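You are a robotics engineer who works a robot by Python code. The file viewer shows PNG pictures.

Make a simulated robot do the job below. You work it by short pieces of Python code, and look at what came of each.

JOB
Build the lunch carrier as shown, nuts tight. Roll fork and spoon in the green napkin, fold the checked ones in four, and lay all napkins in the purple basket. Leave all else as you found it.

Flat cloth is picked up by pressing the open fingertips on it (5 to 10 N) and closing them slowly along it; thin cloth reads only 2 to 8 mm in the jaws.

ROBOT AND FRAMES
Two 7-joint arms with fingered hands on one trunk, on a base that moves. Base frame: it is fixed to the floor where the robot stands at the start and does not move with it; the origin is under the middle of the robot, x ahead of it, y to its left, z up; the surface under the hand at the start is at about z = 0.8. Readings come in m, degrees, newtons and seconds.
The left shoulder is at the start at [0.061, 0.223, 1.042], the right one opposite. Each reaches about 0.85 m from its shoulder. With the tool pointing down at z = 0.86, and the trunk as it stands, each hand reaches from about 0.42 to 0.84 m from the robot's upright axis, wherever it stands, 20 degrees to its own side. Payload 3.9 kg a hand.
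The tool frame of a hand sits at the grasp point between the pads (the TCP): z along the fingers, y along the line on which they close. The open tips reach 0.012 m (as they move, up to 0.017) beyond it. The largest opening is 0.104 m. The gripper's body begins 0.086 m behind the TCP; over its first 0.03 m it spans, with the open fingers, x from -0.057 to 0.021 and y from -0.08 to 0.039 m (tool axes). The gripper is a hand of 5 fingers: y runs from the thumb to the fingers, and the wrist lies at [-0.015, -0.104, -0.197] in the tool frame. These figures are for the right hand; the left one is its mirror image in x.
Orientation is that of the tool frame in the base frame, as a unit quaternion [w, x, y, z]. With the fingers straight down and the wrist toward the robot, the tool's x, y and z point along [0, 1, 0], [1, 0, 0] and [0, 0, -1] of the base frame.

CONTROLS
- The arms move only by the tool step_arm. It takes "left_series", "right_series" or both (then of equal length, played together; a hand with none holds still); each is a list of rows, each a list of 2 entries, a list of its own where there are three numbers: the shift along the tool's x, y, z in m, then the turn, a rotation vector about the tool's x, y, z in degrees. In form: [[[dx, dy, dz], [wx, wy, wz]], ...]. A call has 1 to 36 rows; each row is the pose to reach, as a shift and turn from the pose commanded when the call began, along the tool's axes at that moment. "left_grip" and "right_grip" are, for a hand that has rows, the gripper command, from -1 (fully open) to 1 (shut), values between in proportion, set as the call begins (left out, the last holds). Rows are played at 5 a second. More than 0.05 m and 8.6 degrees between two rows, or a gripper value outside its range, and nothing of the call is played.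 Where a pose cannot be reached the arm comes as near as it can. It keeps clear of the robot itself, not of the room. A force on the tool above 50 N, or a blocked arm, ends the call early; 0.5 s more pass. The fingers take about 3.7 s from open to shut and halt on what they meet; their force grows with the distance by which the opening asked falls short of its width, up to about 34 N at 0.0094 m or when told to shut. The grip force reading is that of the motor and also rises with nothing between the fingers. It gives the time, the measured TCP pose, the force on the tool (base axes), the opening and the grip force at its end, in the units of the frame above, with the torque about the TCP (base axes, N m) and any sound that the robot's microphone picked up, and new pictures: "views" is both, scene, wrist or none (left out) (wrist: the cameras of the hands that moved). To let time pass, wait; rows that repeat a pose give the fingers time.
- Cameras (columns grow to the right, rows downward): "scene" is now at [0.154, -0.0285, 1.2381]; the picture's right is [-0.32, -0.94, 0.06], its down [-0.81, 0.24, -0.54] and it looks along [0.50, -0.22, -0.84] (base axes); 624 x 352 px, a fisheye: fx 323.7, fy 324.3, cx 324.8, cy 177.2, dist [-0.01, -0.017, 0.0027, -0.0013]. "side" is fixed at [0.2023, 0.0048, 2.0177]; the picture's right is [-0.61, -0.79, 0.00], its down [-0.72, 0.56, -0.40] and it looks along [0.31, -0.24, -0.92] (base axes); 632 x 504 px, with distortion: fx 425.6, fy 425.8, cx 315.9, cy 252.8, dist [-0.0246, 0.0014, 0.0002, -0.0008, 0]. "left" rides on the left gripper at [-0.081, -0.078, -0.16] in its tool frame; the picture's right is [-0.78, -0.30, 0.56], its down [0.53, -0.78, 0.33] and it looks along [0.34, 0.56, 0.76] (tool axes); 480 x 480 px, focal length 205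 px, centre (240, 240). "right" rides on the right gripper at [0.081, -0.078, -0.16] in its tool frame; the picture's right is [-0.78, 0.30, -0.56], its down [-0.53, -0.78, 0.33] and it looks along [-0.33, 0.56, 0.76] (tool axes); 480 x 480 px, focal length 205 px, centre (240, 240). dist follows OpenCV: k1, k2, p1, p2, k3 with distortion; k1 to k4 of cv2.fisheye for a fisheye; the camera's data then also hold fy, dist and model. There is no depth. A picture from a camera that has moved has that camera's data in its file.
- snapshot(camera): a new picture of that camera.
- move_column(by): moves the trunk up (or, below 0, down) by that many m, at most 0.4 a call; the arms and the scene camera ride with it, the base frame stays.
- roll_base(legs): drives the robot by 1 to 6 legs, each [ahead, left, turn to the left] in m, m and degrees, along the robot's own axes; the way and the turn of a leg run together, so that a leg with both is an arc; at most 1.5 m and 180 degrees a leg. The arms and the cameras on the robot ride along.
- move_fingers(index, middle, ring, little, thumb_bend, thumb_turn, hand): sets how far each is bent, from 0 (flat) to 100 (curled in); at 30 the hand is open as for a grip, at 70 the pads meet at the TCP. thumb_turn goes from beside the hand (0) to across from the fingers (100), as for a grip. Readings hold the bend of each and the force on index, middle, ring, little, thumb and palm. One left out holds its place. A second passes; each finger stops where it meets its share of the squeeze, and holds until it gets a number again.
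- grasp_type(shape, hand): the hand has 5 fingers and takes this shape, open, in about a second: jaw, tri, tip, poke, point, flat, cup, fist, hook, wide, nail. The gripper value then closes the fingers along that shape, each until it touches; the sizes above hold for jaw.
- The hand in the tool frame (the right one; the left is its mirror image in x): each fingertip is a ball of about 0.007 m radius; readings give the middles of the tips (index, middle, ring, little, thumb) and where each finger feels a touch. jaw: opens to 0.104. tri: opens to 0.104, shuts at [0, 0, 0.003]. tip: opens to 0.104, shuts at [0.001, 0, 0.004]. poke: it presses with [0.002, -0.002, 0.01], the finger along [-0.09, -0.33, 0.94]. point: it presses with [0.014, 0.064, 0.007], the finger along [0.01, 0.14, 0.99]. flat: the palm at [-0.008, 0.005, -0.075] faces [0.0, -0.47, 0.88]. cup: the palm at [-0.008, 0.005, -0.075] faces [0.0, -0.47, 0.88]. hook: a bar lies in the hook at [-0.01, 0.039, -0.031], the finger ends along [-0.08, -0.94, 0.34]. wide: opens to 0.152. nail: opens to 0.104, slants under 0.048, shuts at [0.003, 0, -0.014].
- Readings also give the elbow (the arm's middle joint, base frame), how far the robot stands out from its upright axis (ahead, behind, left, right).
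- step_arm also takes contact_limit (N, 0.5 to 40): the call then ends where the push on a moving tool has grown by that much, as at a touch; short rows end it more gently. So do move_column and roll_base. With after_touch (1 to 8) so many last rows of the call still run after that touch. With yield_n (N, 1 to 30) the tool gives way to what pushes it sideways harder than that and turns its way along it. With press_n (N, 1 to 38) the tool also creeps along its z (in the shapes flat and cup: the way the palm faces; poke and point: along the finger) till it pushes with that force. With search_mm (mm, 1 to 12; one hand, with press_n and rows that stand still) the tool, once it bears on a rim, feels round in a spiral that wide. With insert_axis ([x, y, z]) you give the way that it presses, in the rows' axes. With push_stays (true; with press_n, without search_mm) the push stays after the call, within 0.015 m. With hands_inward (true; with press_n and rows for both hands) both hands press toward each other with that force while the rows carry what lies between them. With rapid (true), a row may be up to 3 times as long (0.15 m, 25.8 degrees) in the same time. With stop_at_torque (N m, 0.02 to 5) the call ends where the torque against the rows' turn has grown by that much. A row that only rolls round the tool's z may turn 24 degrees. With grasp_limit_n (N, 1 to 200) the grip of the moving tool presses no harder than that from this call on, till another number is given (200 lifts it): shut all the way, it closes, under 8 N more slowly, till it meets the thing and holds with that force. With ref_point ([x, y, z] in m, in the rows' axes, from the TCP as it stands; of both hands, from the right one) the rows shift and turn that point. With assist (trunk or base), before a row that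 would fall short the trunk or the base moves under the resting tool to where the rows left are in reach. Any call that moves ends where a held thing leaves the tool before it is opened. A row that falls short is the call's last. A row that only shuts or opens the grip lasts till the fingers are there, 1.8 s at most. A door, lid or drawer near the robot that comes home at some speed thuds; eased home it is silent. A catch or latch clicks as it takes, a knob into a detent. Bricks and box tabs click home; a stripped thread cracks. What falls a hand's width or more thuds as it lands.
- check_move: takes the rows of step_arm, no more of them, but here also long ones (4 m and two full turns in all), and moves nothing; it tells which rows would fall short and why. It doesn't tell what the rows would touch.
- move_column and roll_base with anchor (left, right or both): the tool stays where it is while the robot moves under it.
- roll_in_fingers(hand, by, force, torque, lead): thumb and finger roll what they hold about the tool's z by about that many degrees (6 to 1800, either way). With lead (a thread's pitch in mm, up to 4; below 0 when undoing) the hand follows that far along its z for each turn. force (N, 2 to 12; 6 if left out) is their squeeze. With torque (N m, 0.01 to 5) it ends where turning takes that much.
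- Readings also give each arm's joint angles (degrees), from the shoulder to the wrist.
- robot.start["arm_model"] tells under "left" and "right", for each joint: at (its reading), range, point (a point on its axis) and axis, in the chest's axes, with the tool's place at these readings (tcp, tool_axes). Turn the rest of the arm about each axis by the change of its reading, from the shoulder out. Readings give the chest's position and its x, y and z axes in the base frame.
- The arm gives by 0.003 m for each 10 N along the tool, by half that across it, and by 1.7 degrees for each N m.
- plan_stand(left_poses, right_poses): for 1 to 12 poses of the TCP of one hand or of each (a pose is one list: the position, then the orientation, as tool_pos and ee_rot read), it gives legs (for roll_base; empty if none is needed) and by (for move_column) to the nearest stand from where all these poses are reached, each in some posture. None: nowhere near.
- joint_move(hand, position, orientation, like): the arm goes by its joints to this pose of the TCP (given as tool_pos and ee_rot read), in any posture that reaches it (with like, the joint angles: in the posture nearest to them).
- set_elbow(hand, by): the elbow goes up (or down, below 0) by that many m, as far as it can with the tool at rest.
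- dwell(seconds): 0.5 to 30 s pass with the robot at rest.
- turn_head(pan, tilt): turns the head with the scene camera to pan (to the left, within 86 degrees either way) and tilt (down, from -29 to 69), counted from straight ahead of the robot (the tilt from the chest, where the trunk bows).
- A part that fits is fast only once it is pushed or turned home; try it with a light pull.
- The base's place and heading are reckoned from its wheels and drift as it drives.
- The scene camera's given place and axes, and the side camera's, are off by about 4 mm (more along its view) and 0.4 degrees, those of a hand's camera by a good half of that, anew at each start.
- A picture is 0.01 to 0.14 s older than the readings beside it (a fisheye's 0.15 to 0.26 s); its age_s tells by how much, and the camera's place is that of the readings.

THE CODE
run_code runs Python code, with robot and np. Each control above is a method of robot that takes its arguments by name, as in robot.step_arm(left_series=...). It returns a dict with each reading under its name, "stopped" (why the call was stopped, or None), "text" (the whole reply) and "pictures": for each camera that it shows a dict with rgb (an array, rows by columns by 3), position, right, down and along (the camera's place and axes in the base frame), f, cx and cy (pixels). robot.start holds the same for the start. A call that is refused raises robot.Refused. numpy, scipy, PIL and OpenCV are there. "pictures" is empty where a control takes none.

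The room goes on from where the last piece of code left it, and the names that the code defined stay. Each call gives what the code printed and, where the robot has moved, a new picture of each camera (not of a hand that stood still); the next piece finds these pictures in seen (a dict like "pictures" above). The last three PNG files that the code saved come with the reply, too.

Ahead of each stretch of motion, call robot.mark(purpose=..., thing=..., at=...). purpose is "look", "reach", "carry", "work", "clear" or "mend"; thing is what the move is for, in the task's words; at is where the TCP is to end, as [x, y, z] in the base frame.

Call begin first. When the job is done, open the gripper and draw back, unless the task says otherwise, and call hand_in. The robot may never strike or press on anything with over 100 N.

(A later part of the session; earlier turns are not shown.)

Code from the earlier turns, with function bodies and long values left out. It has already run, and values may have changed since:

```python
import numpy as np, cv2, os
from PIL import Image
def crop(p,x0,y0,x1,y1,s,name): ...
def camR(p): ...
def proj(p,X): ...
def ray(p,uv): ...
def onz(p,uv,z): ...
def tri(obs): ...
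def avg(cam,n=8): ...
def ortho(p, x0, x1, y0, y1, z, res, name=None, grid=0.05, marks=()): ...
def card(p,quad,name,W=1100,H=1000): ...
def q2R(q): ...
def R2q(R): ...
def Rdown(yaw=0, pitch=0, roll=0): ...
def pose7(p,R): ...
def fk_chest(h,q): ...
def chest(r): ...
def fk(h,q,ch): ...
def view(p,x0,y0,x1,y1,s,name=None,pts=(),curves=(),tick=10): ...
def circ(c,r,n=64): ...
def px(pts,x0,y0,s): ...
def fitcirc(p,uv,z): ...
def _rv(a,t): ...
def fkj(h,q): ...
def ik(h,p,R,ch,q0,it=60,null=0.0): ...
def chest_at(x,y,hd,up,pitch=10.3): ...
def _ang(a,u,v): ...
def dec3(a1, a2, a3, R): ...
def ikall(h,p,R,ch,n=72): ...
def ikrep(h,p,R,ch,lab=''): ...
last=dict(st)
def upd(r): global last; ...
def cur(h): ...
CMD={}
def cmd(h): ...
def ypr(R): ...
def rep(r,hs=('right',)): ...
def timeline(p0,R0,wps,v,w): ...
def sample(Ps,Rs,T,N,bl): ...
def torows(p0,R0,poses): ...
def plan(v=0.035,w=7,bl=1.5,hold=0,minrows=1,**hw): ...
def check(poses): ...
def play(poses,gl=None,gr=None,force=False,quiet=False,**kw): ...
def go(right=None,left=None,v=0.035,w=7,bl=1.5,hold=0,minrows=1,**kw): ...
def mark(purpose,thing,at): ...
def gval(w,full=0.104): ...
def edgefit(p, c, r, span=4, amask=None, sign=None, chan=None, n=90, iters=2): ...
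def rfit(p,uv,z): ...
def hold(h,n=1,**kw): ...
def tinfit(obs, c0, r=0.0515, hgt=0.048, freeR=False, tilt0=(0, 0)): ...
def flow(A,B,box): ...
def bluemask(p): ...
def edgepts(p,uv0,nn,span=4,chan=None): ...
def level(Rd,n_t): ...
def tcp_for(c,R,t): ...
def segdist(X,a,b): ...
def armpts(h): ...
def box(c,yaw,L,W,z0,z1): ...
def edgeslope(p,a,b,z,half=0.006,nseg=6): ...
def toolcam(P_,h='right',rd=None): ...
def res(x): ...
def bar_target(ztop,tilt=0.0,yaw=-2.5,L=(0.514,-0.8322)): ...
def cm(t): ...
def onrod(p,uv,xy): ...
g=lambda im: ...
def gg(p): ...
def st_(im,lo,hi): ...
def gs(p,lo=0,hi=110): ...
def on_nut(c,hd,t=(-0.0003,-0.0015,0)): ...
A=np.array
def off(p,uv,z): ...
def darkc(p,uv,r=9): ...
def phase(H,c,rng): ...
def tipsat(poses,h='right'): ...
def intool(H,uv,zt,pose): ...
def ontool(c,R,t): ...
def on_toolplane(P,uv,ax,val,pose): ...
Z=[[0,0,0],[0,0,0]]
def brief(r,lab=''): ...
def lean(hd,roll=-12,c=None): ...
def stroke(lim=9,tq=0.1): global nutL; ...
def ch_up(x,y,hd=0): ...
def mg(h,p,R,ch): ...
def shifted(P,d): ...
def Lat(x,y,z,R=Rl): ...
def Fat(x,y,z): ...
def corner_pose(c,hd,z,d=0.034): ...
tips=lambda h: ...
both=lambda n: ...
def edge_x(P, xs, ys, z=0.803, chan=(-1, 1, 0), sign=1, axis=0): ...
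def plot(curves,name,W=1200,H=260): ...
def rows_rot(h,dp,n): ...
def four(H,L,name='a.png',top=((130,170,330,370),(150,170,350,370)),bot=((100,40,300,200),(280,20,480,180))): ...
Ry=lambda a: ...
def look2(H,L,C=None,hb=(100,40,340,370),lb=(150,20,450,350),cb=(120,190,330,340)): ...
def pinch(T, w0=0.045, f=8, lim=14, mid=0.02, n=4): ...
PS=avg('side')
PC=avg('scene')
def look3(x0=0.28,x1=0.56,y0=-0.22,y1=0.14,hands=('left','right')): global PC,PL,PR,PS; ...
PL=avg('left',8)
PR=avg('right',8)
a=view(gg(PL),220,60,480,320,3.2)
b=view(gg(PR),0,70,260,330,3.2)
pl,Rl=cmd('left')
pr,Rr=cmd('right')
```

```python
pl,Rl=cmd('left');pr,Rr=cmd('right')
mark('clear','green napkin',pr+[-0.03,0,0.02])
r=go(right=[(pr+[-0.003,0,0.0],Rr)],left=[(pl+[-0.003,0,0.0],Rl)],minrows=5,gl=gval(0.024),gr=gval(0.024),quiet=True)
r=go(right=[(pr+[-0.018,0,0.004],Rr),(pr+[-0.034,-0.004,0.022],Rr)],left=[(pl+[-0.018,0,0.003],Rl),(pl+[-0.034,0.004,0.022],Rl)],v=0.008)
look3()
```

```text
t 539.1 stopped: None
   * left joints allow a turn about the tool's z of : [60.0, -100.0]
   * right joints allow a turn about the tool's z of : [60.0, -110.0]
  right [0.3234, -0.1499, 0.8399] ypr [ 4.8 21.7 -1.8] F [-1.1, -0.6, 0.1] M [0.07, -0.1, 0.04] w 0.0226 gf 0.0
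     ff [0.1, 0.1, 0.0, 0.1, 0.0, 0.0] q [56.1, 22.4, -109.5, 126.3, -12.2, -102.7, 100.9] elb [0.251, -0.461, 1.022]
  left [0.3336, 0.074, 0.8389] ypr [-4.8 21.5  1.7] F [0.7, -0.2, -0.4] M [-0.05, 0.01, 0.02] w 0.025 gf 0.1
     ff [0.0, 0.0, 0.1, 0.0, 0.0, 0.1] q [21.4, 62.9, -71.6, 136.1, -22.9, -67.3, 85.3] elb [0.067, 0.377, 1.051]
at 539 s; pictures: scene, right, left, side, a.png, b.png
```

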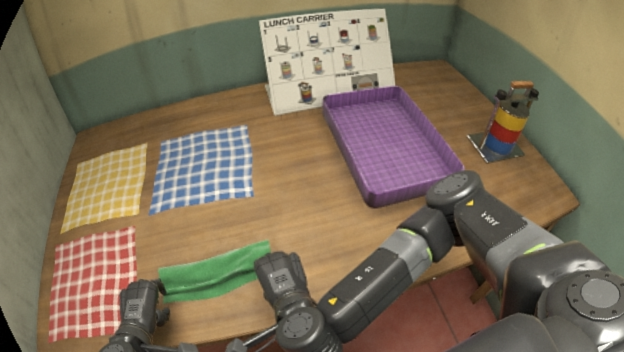

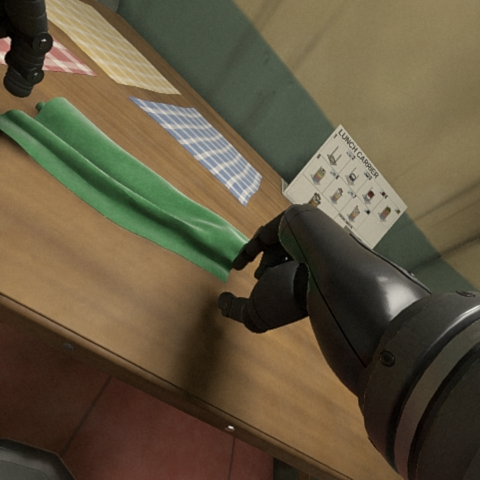

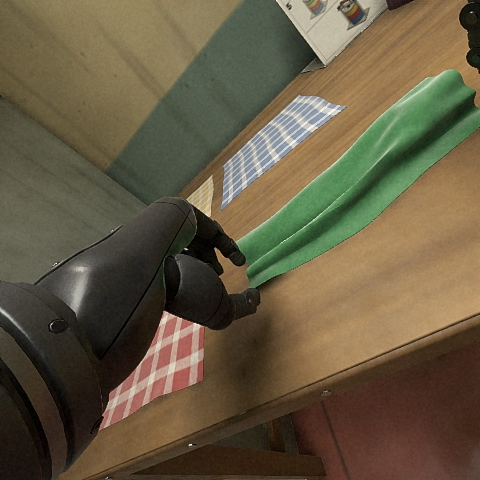

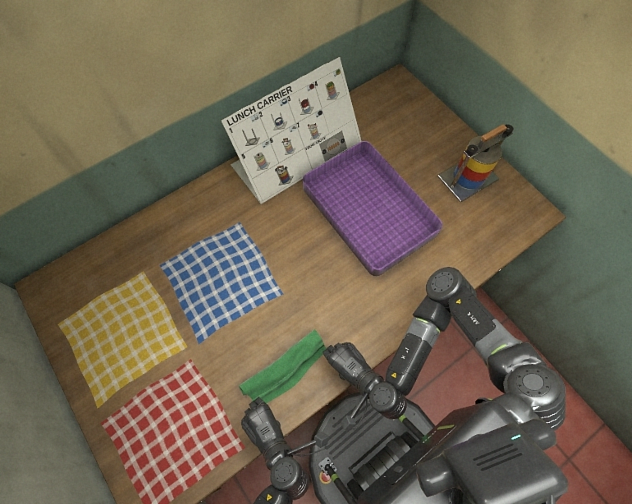

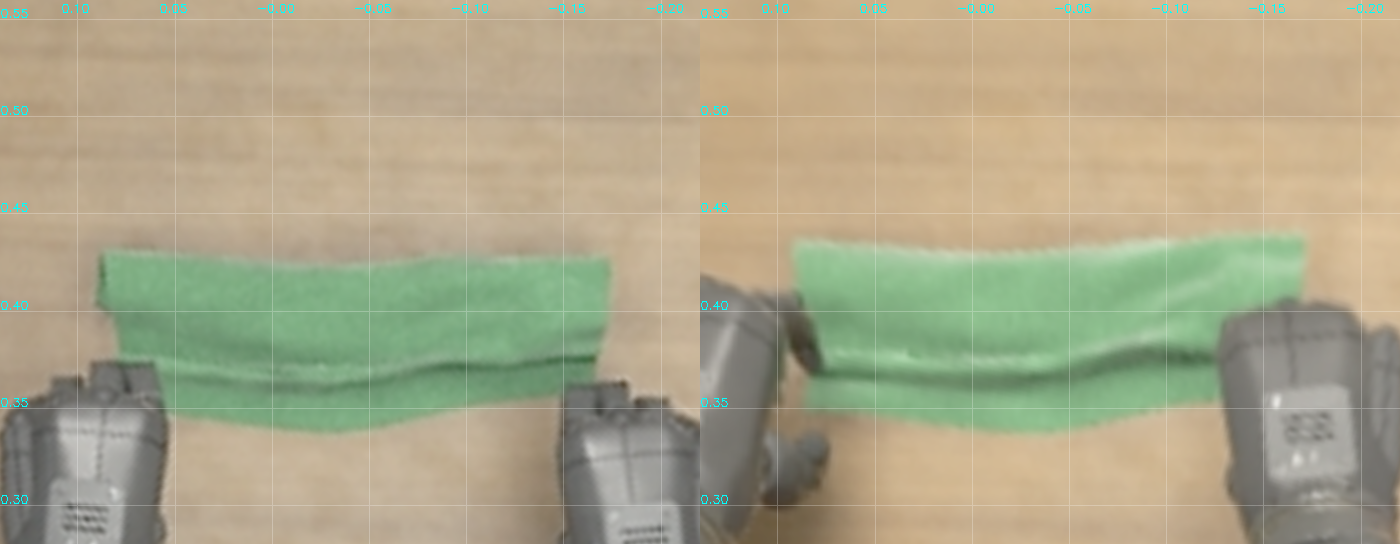

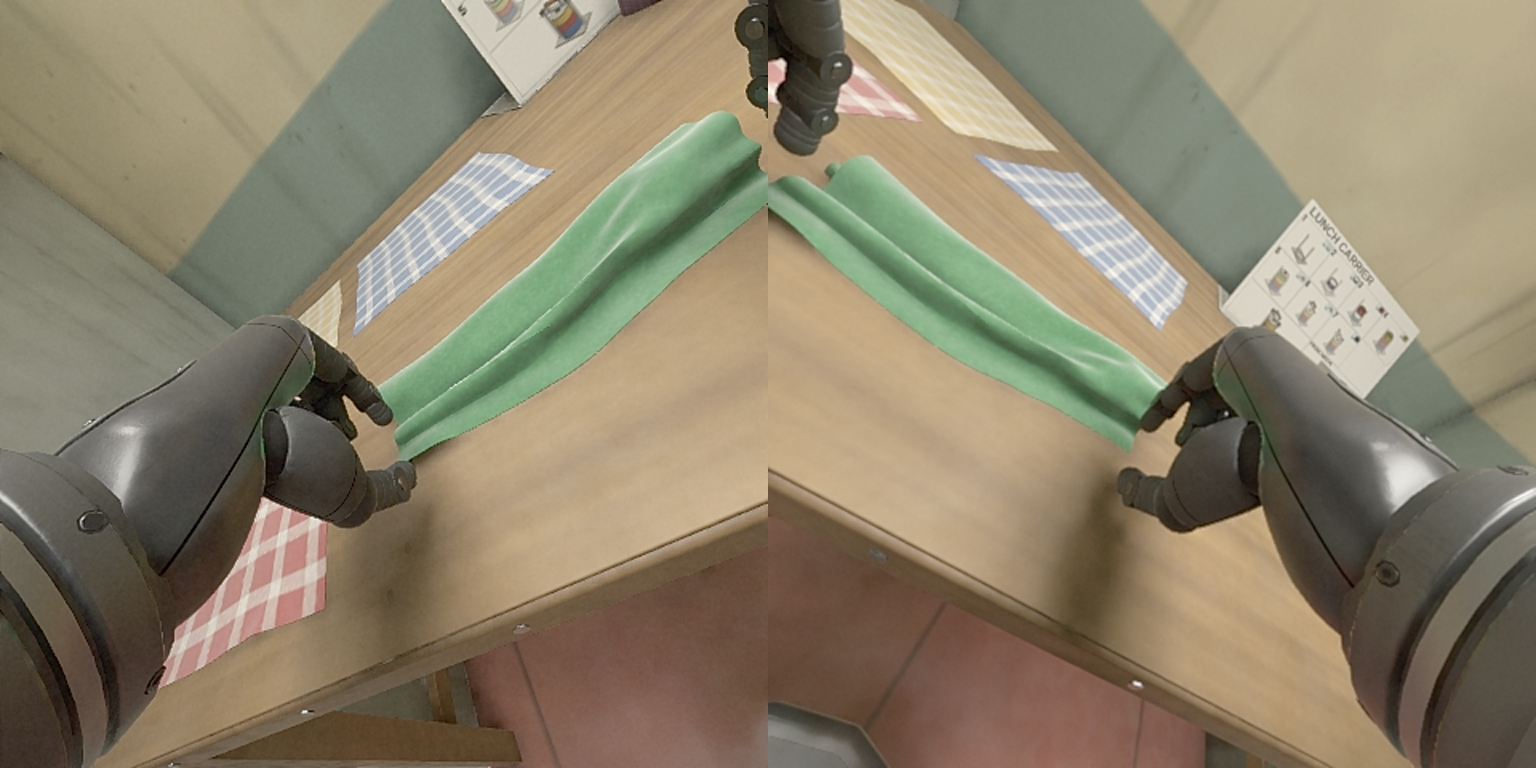

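```python
PS=avg('side',12);PC=avg('scene',12)
S=gg(shifted(PS,[-0.003,-0.007,0]));C=gg(shifted(PC,[0,-0.013,0]))
a=ortho(S,0.38,0.88,-0.74,-0.36,0.805,0.0007);b=ortho(C,0.38,0.88,-0.74,-0.36,0.805,0.0007)
Image.fromarray(np.hstack([a,b])).save('a.png')
a=ortho(S,0.38,0.88,-0.74,-0.36,0.86,0.0007);b=ortho(C,0.38,0.88,-0.74,-0.36,0.86,0.0007)
Image.fromarray(np.hstack([a,b])).save('b.png')
PL=avg('left',8);PR=avg('right',8)
a=ortho(gg(PL),0.31,0.46,-0.2,0.11,0.803,0.0003,grid=0.02);b=ortho(gg(PR),0.31,0.46,-0.2,0.11,0.803,0.0003,grid=0.02)
Image.fromarray(np.vstack([a,b])).save('c.png')
```

```text
at 539 s; pictures: a.png, b.png, c.png
```

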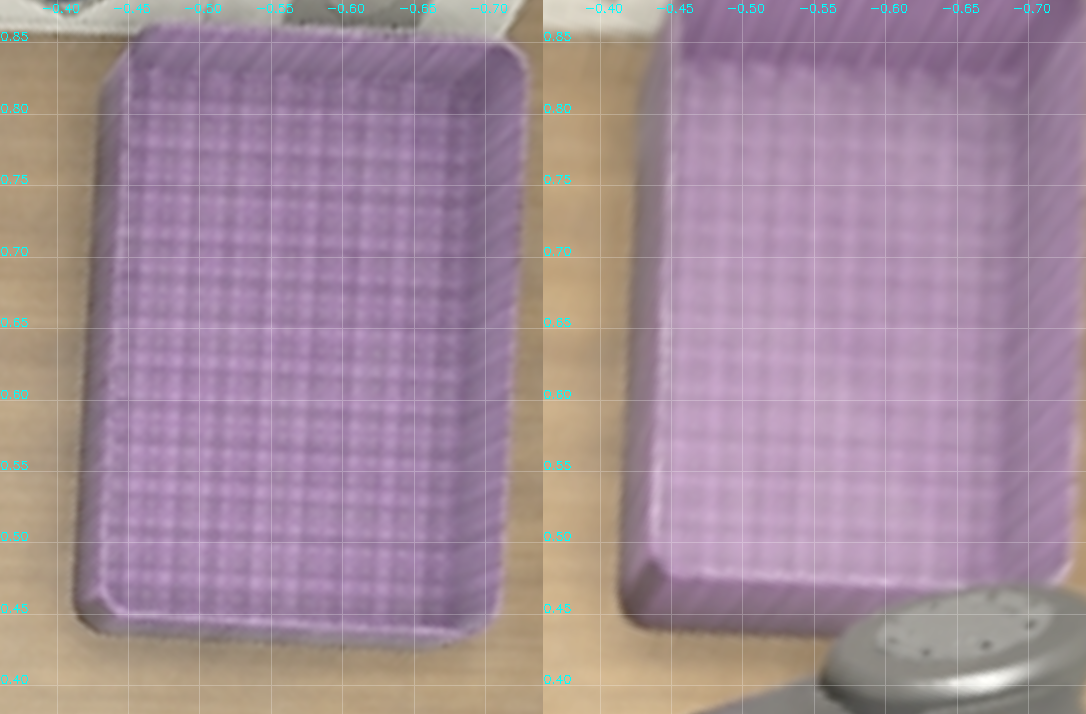

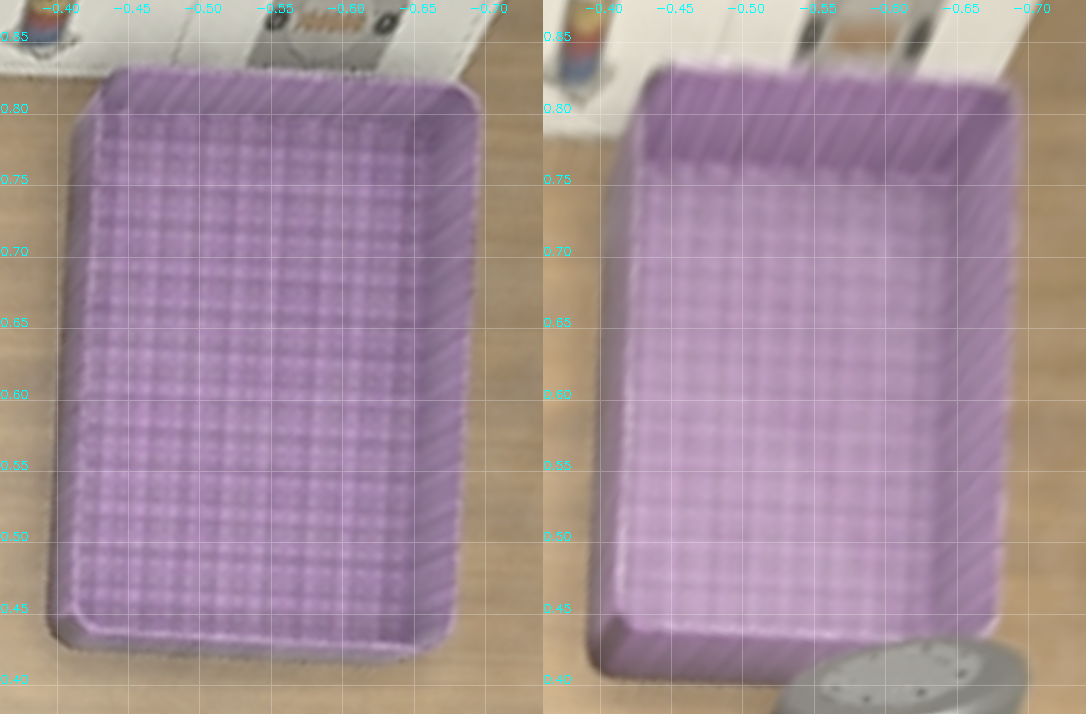

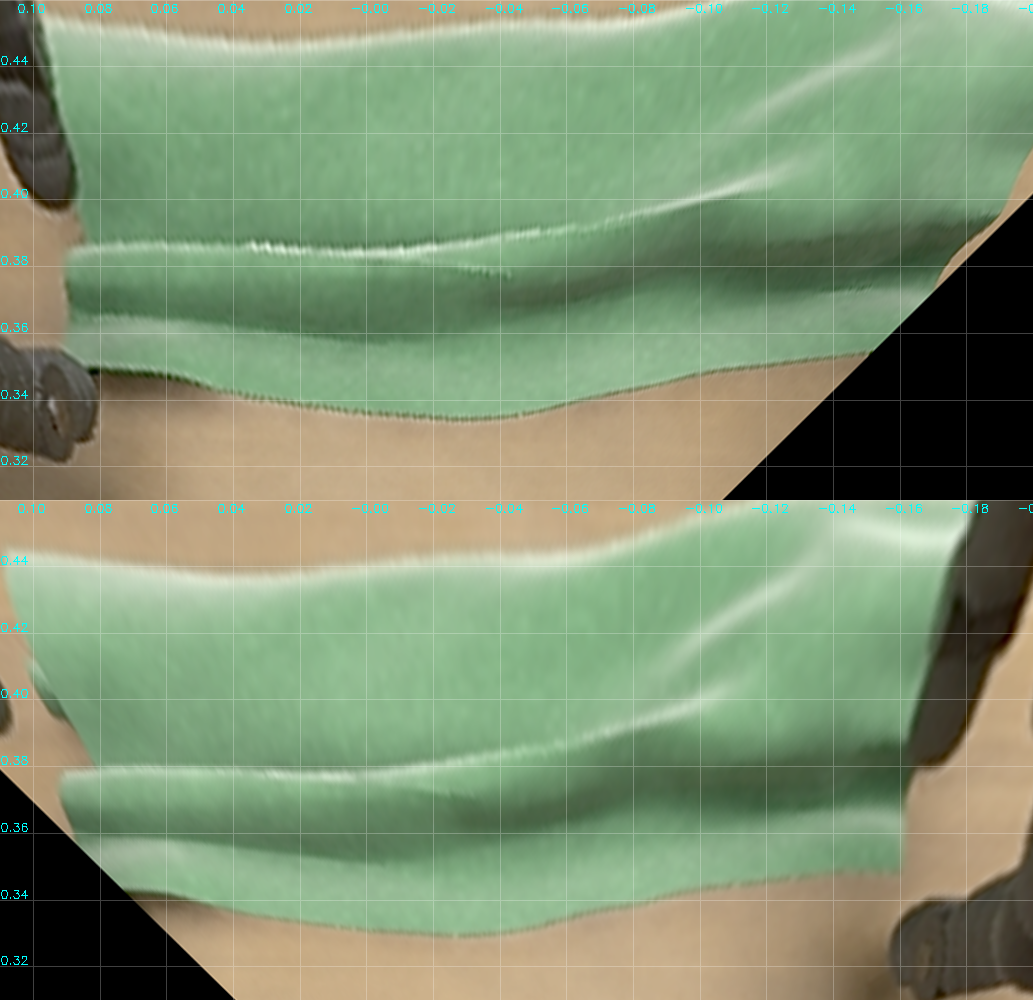

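```python
print(last['robot x, y, heading'],last['chest position'],last['stands out'])
for bx,by in [(-0.013,-0.131),(0.09,-0.131),(0.09,-0.2),(0.09,-0.28),(0.09,-0.36)]:
    ch=ch_up(bx,by,0)
    print((bx,by),'pick',mg('right',A([0.40,-0.045,0.812]),Rdown(0,0,0),ch),
      'alongx right',[mg('right',A([0.58,-0.645,z]),Rdown(87,0,0),ch) for z in (0.815,0.92)],
      'alongx left',[mg('right',A([0.58,-0.47,z]),Rdown(87,0,0),ch) for z in (0.815,0.92)],
      'alongy near',[mg('right',A([0.49,-0.547,z]),Rdown(-2,-10,0),ch) for z in (0.815,0.92)])
```

```text
[-0.0128, -0.1307, -0.3] [-0.0381, -0.1278, 1.2051] [0.38, 0.36, 0.57, 0.4]
(-0.013, -0.131) pick 27 alongx right [-1, -1] alongx left [-1, -1] alongy near [60, 53]
(0.09, -0.131) pick 19 alongx right [-1, 9] alongx left [45, 39] alongy near [38, 31]
(0.09, -0.2) pick 13 alongx right [31, 29] alongx left [48, 43] alongy near [31, 23]
(0.09, -0.28) pick 1 alongx right [41, 36] alongx left [56, 50] alongy near [27, 18]
(0.09, -0.36) pick -1 alongx right [46, 43] alongx left [57, 54] alongy near [26, 17]
at 539 s; pictures: none, as the robot has not moved
```

```python
pl,Rl=cmd('left');pr,Rr=cmd('right')
mark('reach','green napkin',[0.401,-0.047,0.85])
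r=go(right=[(A([0.345,-0.135,0.875]),Rdown(3,12,-1)),(A([0.385,-0.09,0.88]),Rdown(1,3,0))],
     left=[(A([0.37,0.10,0.885]),Rdown(-5,18,1)),(A([0.50,0.155,0.92]),Rdown(-10,8,0))],v=0.03,w=4)
r=upd(robot.grasp_type(shape='tri',hand='right'))
print(r['right_fingertips'],r['stands out'])
r=go(right=[(A([0.401,-0.047,0.85]),Rdown(0,0,0))],v=0.012,w=4,gr=gval(0.064),minrows=6)
print(r['right_fingertips'],r['stands out'])
look3(hands=('right',))
```

```text
t 542.0 stopped: None
   * left joints allow a turn about the tool's z of : [190.0, -140.0]
   * right joints allow a turn about the tool's z of : [80.0, -250.0]
  right [0.3855, -0.0901, 0.88] ypr [ 0.9  3.  -0.3] F [-0.6, -0.6, -0.1] M [0.09, -0.1, 0.03] w 0.0226 gf 0.1
     ff [0.0, 0.0, 0.1, 0.1, 0.1, 0.0] q [62.3, 13.5, -87.5, 111.9, 21.9, -98.2, 90.0] elb [0.285, -0.41, 1.049]
  left [0.5006, 0.1551, 0.9202] ypr [-9.9  8.1 -0.4] F [0.3, -0.3, -0.1] M [0.01, 0.04, 0.02] w 0.025 gf 0.0
     ff [0.0, 0.1, 0.0, 0.0, 0.0, 0.1] q [55.1, 64.3, -64.4, 109.6, 44.6, -51.4, 43.3] elb [0.137, 0.381, 1.118]
[[0.0079, 0.0538, 0.0041], [-0.0091, 0.0549, 0.0044], [-0.0254, -0.0074, -0.0553], [-0.036, -0.0075, -0.0622], [0.001, -0.058, 0.002]] [0.55, 0.36, 0.59, 0.33]
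t 544.8 stopped: None
   * right joints allow a turn about the tool's z of : [100.0, -200.0]
  right [0.4017, -0.047, 0.8495] ypr [-0.3  0.3 -0.3] F [-1.0, -0.1, 0.0] M [0.01, -0.14, -0.02] w 0.0651 gf 0.2
     ff [0.1, 0.1, 0.0, 0.0, 0.1, 0.1] q [61.2, 5.6, -88.2, 98.6, 22.8, -93.7, 89.5] elb [0.286, -0.365, 1.041]
[[0.0076, 0.0394, 0.0034], [-0.0083, 0.0387, 0.0039], [-0.0249, -0.0081, -0.0542], [-0.036, -0.0075, -0.0622], [-0.0002, -0.0403, 0.0035]] [0.55, 0.36, 0.59, 0.29]
at 545 s; pictures: scene, right, left, side, a.png, b.png
```

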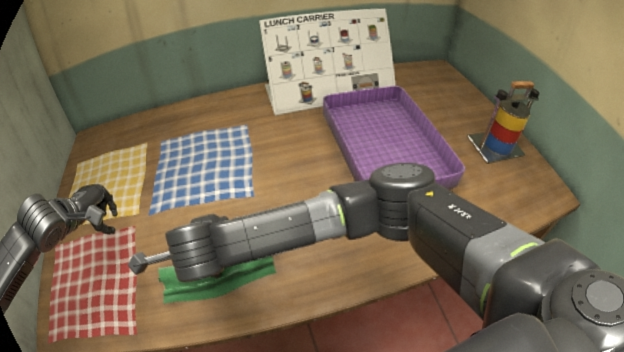

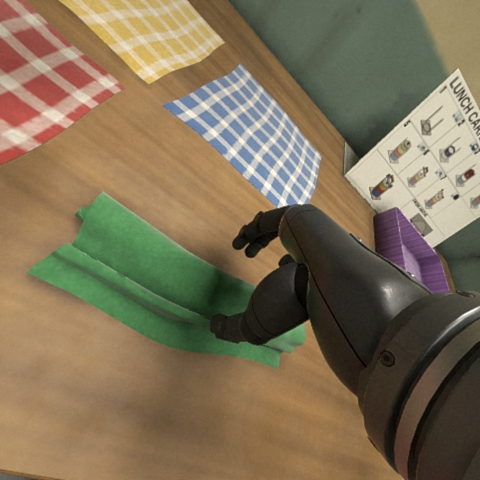

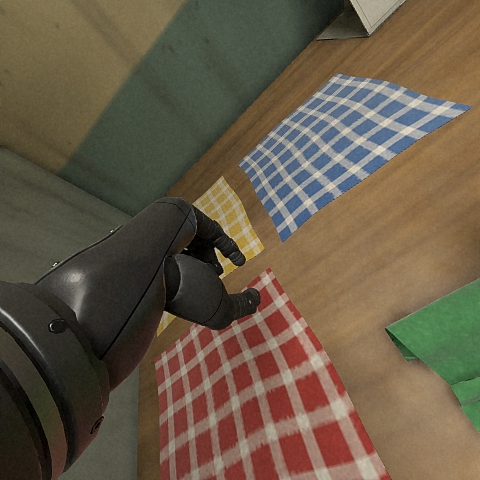

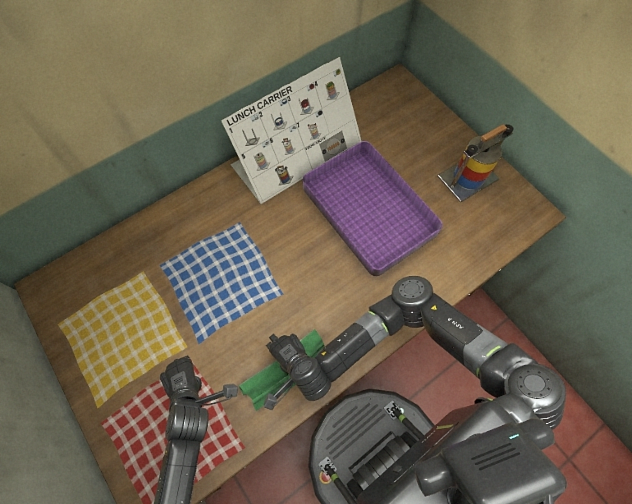

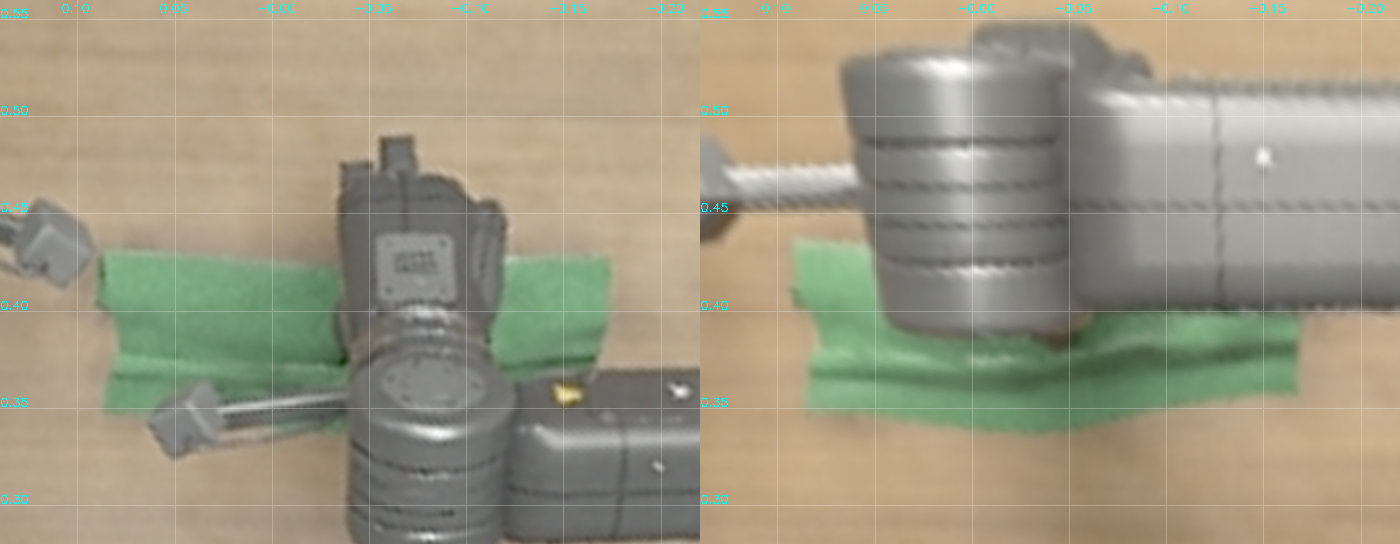

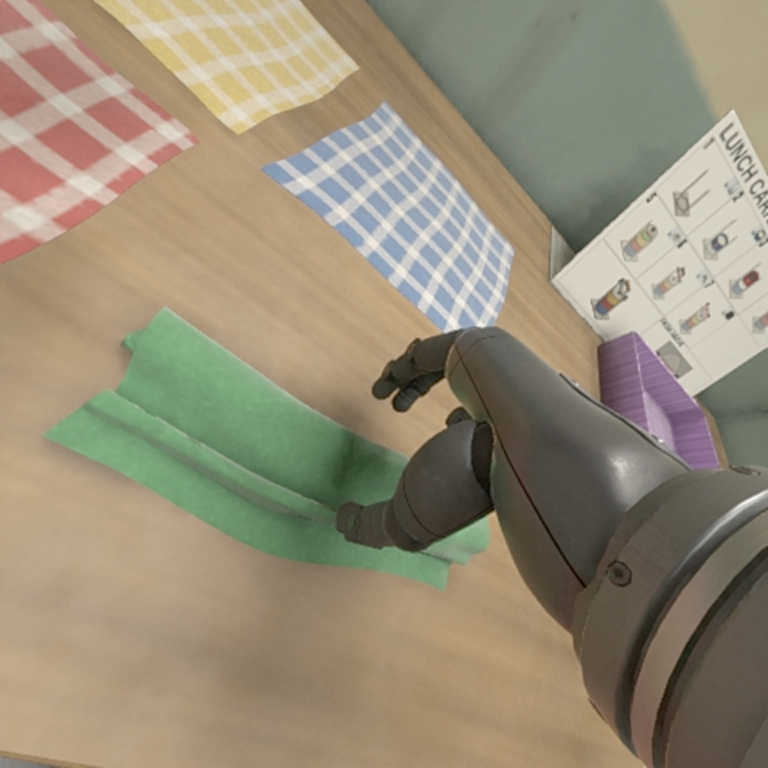

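```python
PL=avg('left',10);PR=avg('right',8)
a=view(gs(PL,0,140),360,270,480,440,6)
b=ortho(gg(PR),0.31,0.47,-0.14,0.11,0.805,0.00025,grid=0.02,marks=[(0.3614,-0.047,0.007),(0.441,-0.039,0.007),(0.440,-0.055,0.007)])
Image.fromarray(a).save('a.png');Image.fromarray(b).save('b.png')
```

```text
at 545 s; pictures: a.png, b.png
```

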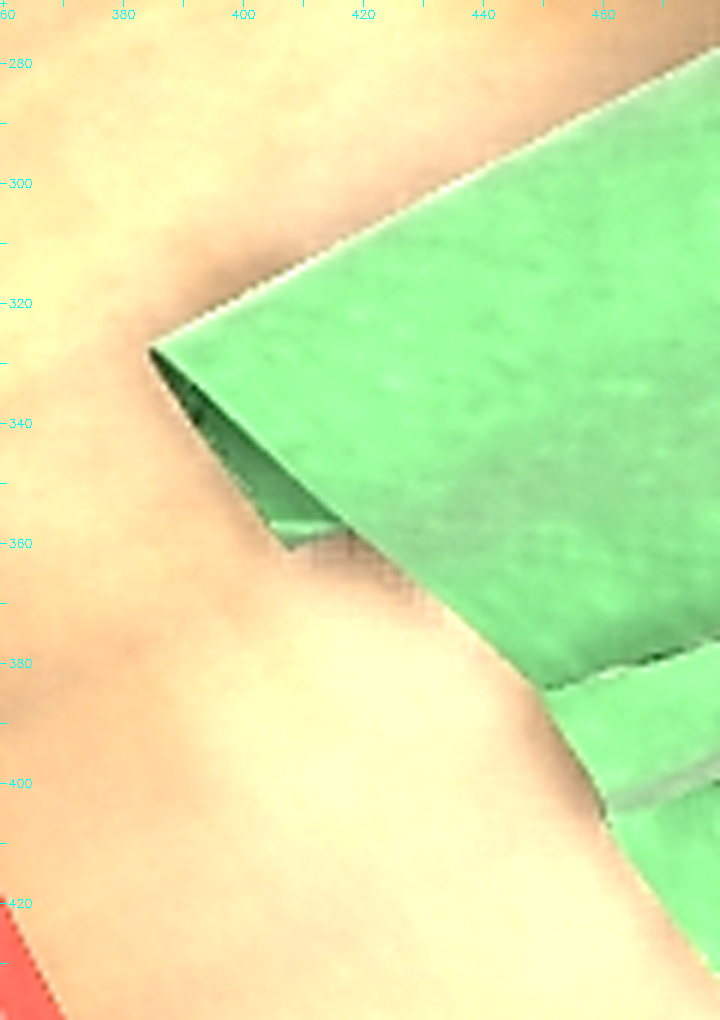

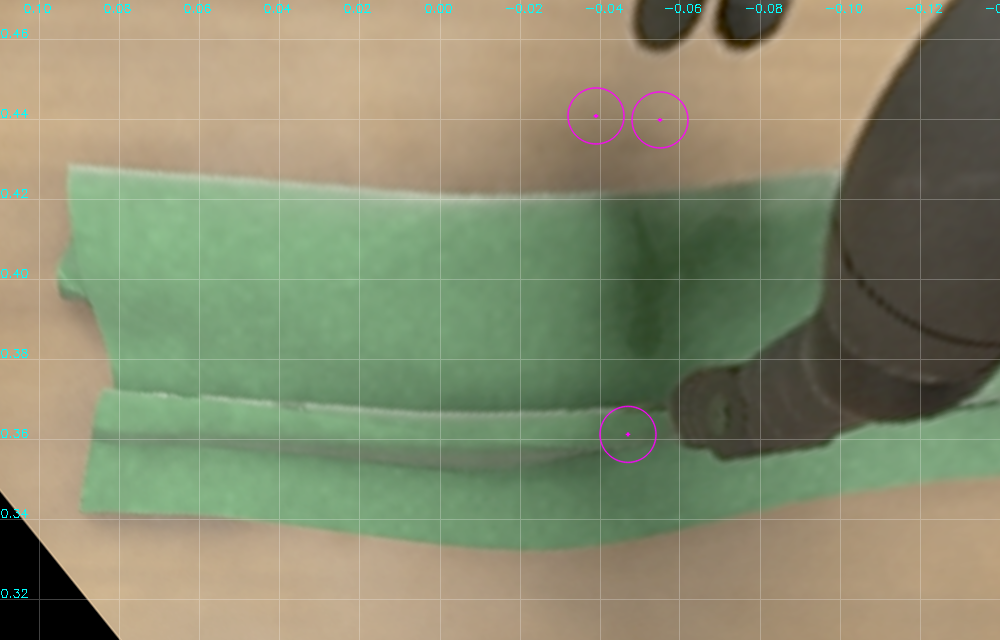

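```python
mark('reach','green napkin',[0.401,-0.047,0.812])
R=Rdown(0,0,0)
r=go(right=[(A([0.401,-0.047,0.825]),R),(A([0.401,-0.047,0.815]),R,0.004)],v=0.007,gr=gval(0.052))
print(r['right_fingertips'])
r=upd(robot.step_arm(right_series=[Z]*4,press_n=5)); rep(r)
r=upd(robot.step_arm(right_series=[Z]*1,press_n=5,right_grip=gval(0.026))); rep(r); print(r['right_fingertips'])
CMD.pop('right',None)
PR=avg('right',6);view(gg(PR),20,150,340,400,4,'a.png')
PL=avg('left',6);view(gg(PL),340,250,480,460,4,'b.png');
```

```text
t 546.7 stopped: None
   * right joints allow a turn about the tool's z of : [90.0, -180.0]
  right [0.402, -0.0472, 0.8146] ypr [-0.3  0.4 -0.2] F [-0.5, -0.4, 0.0] M [0.04, -0.07, 0.01] w 0.0519 gf 0.0
     ff [0.0, 0.0, 0.0, 0.0, 0.1, 0.1] q [58.1, 5.6, -90.3, 95.1, 19.5, -89.7, 90.1] elb [0.276, -0.365, 1.026]
[[0.0083, 0.0336, 0.0042], [-0.008, 0.0329, 0.0037], [-0.0248, -0.0068, -0.0556], [-0.036, -0.0075, -0.0622], [0.0003, -0.0343, 0.0033]]
t 548.0 stopped: None
   * left_mean force : [0.29, -0.31, -0.12]
   * right_mean force : [-0.4, -0.54, 3.74]
   * right_touch : [None, [-0.0135, 0.0313, 0.0119], None, None, None]
   * right joints allow a turn about the tool's z of : [90.0, -80.0]
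  right [0.4021, -0.0466, 0.8119] ypr [-0.1  0.1 -0.2] F [-0.6, -0.4, 6.0] M [0.02, 0.1, 0.02] w 0.0523 gf 0.1
     ff [0.0, 0.8, 0.0, 0.0, 0.0, 0.1] q [57.8, 5.5, -90.1, 94.6, 19.6, -89.1, 89.7] elb [0.275, -0.365, 1.024]
t 549.6 stopped: None
   * right joints allow a turn about the tool's z of : [90.0, -80.0]
  right [0.402, -0.0475, 0.8108] ypr [-0.2  0.2 -0.2] F [-0.2, -0.5, 2.6] M [0.08, -0.07, 0.02] w 0.0191 gf 2.2
     ff [0.0, 0.1, 0.1, 0.0, 0.0, 0.0] q [57.7, 5.6, -90.3, 94.7, 19.3, -89.2, 90.0] elb [0.275, -0.365, 1.024]
[[0.0078, 0.0137, 0.0025], [-0.009, 0.0134, 0.0022], [-0.0248, -0.0072, -0.0607], [-0.0358, -0.0074, -0.0665], [0.0009, -0.0122, 0.0012]]
at 550 s; pictures: scene, right, side, a.png, b.png
```

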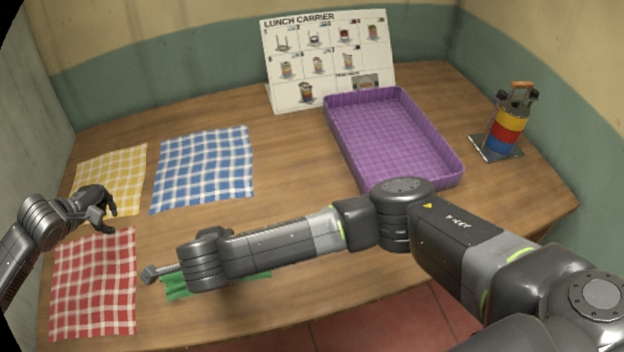

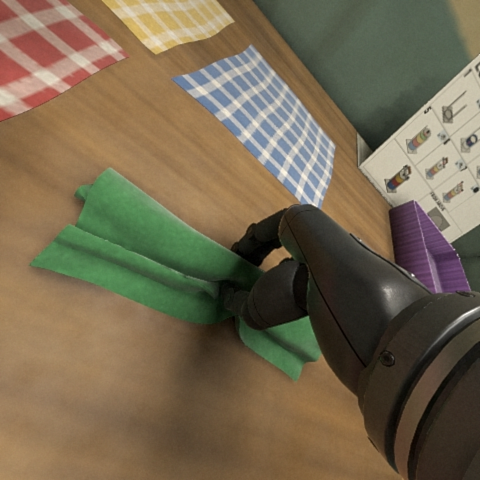

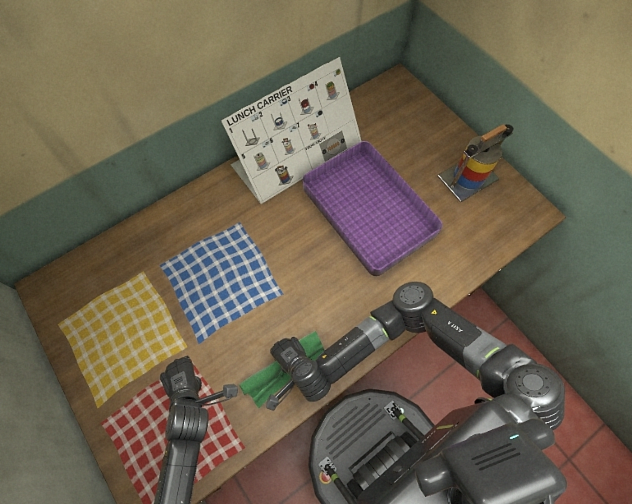

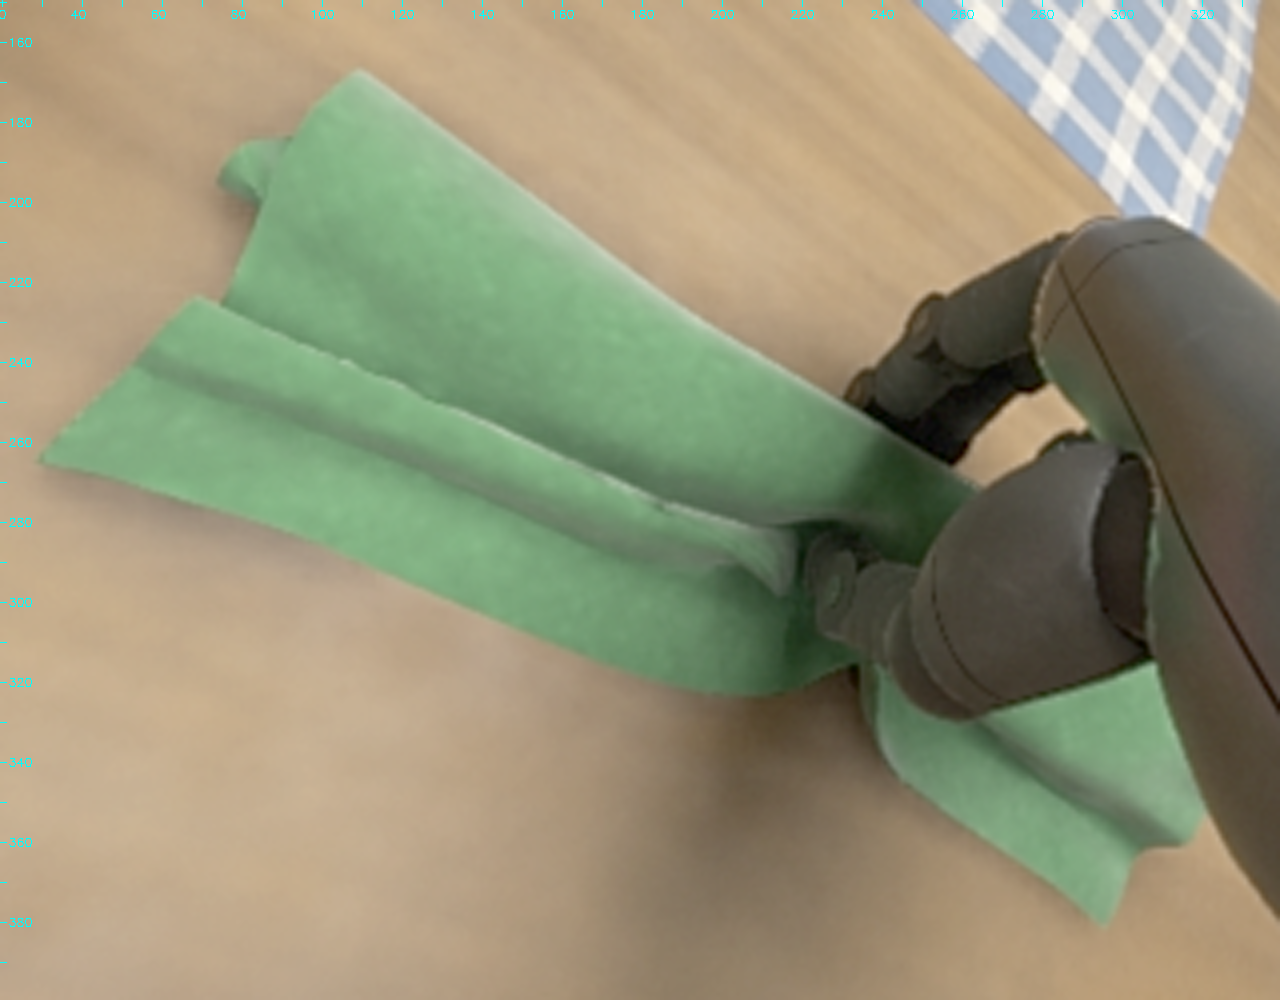

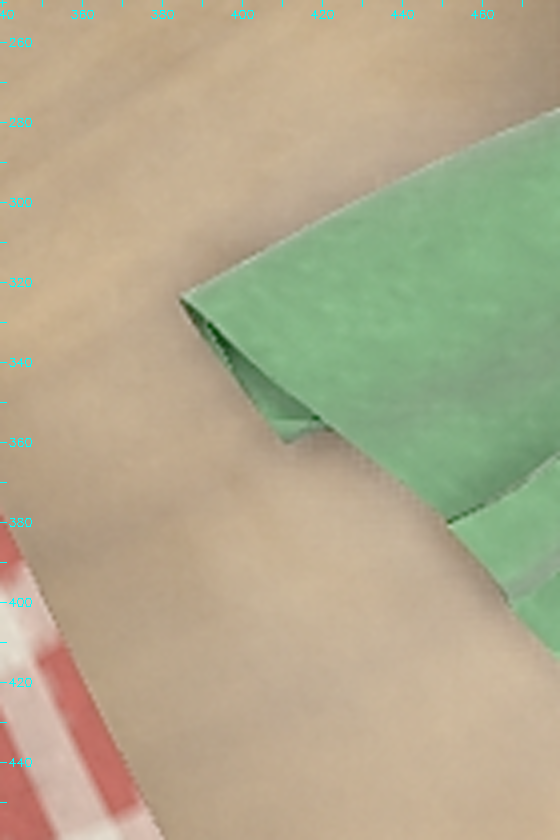

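```python
r=upd(robot.step_arm(right_series=[Z]*2,press_n=5)); 
r=upd(robot.step_arm(right_series=[Z]*1,press_n=5,right_grip=1,grasp_limit_n=16)); rep(r); print(r['right_fingertips'])
CMD.pop('right',None)
p,R=cur('right')
mark('carry','green napkin',[0.60,-0.64,0.82])
r=go(right=[(p+[0,0,0.012],R,0.004),(p+[0,0,0.03],R)],v=0.007)
print(r['right_fingertips'])
PR=avg('right',6);view(gg(PR),20,150,340,440,3.5,'a.png')
PL=avg('left',6);view(gg(PL),340,230,480,460,4,'b.png');
```

```text
t 552.0 stopped: None
   * right_touch : [[0.0051, 0.0086, 0.0106], None, None, None, None]
   * right joints allow a turn about the tool's z of : [90.0, -80.0]
  right [0.402, -0.0472, 0.8106] ypr [-0.2  0.3 -0.2] F [-1.1, -0.6, 5.5] M [0.03, -0.1, -0.01] w 0.0074 gf 15.7
     ff [3.5, 0.0, 0.1, 0.1, 0.1, 0.0] q [57.7, 5.6, -90.3, 94.5, 19.1, -89.0, 90.0] elb [0.275, -0.365, 1.024]
[[0.007, 0.0068, 0.0026], [-0.0089, 0.0066, 0.004], [-0.0244, -0.0057, -0.065], [-0.0378, -0.0059, -0.0694], [0.0008, -0.0075, 0.0003]]
t 554.0 stopped: None
   * right joints allow a turn about the tool's z of : [100.0, -190.0]
  right [0.4019, -0.0475, 0.8381] ypr [-0.2  0.2 -0.3] F [-0.6, -0.2, -1.4] M [0.04, -0.11, -0.01] w 0.0062 gf 16.1
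     ff [0.1, 0.0, 0.0, 0.2, 0.0, 0.0] q [59.3, 5.7, -88.0, 97.6, 21.1, -92.6, 88.8] elb [0.281, -0.366, 1.032]
[[0.007, 0.0068, 0.0026], [-0.0091, 0.0058, 0.003], [-0.0254, -0.0042, -0.0662], [-0.0371, -0.0062, -0.0699], [0.0008, -0.0075, 0.0003]]
at 554 s; pictures: scene, right, side, a.png, b.png
```

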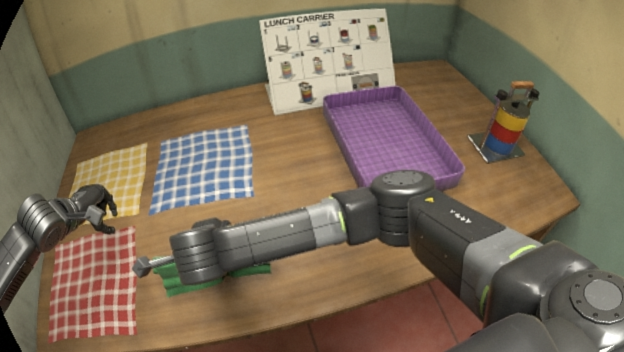

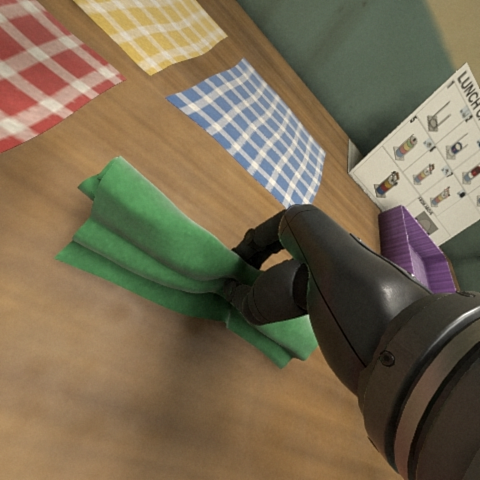

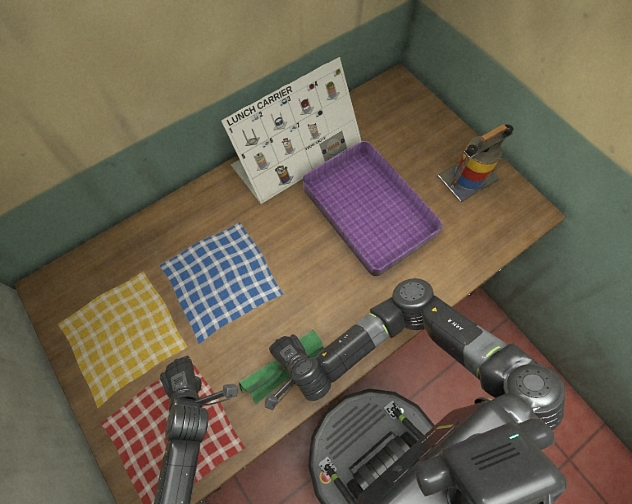

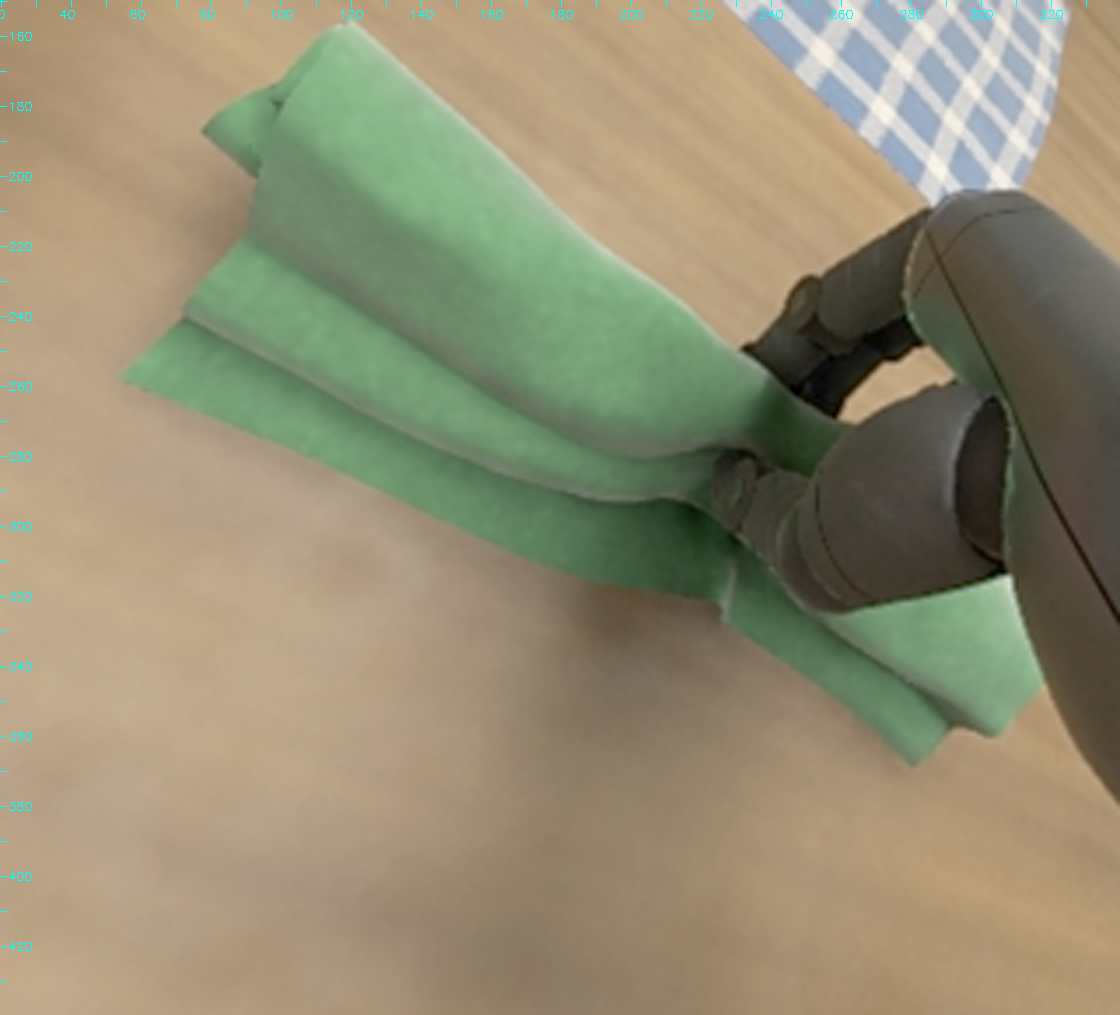

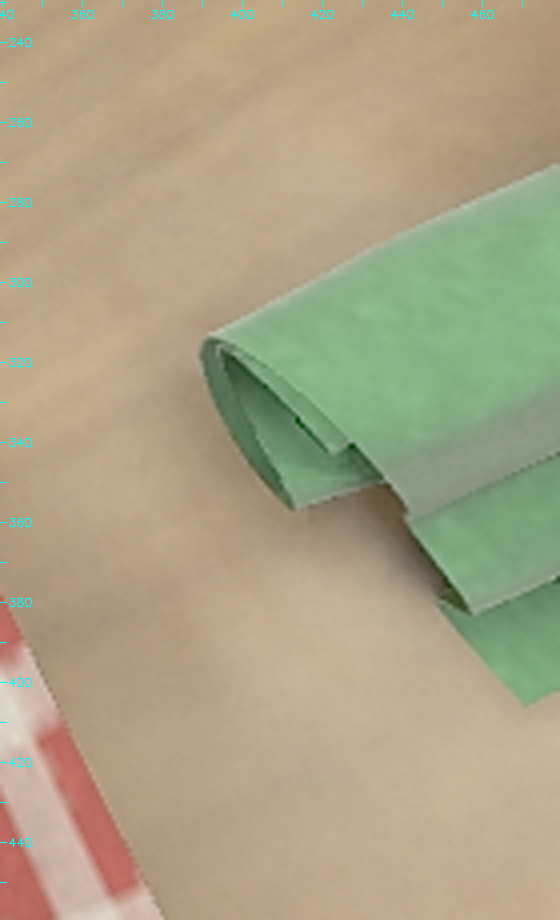

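```python
p,R=cmd('right')
r=go(right=[(p+[0,-0.004,0.035],R)],v=0.009)
PR=avg('right',6);view(gg(PR),20,130,360,440,3.2,'a.png')
PL=avg('left',6);view(gg(PL),340,200,480,440,4,'b.png');
PS=avg('side',6);view(gg(PS),225,310,345,420,8,'c.png');
```

```text
t 555.6 stopped: None
   * right joints allow a turn about the tool's z of : [100.0, -230.0]
  right [0.4024, -0.0515, 0.8728] ypr [-0.2  0.2 -0.2] F [-0.4, -0.5, -1.1] M [0.08, -0.06, 0.02] w 0.0062 gf 16.0
     ff [0.0, 0.1, 0.0, 0.0, 0.1, 0.1] q [62.3, 6.3, -85.6, 101.3, 24.5, -96.4, 88.0] elb [0.289, -0.369, 1.048]
at 556 s; pictures: scene, right, side, a.png, b.png, c.png
```

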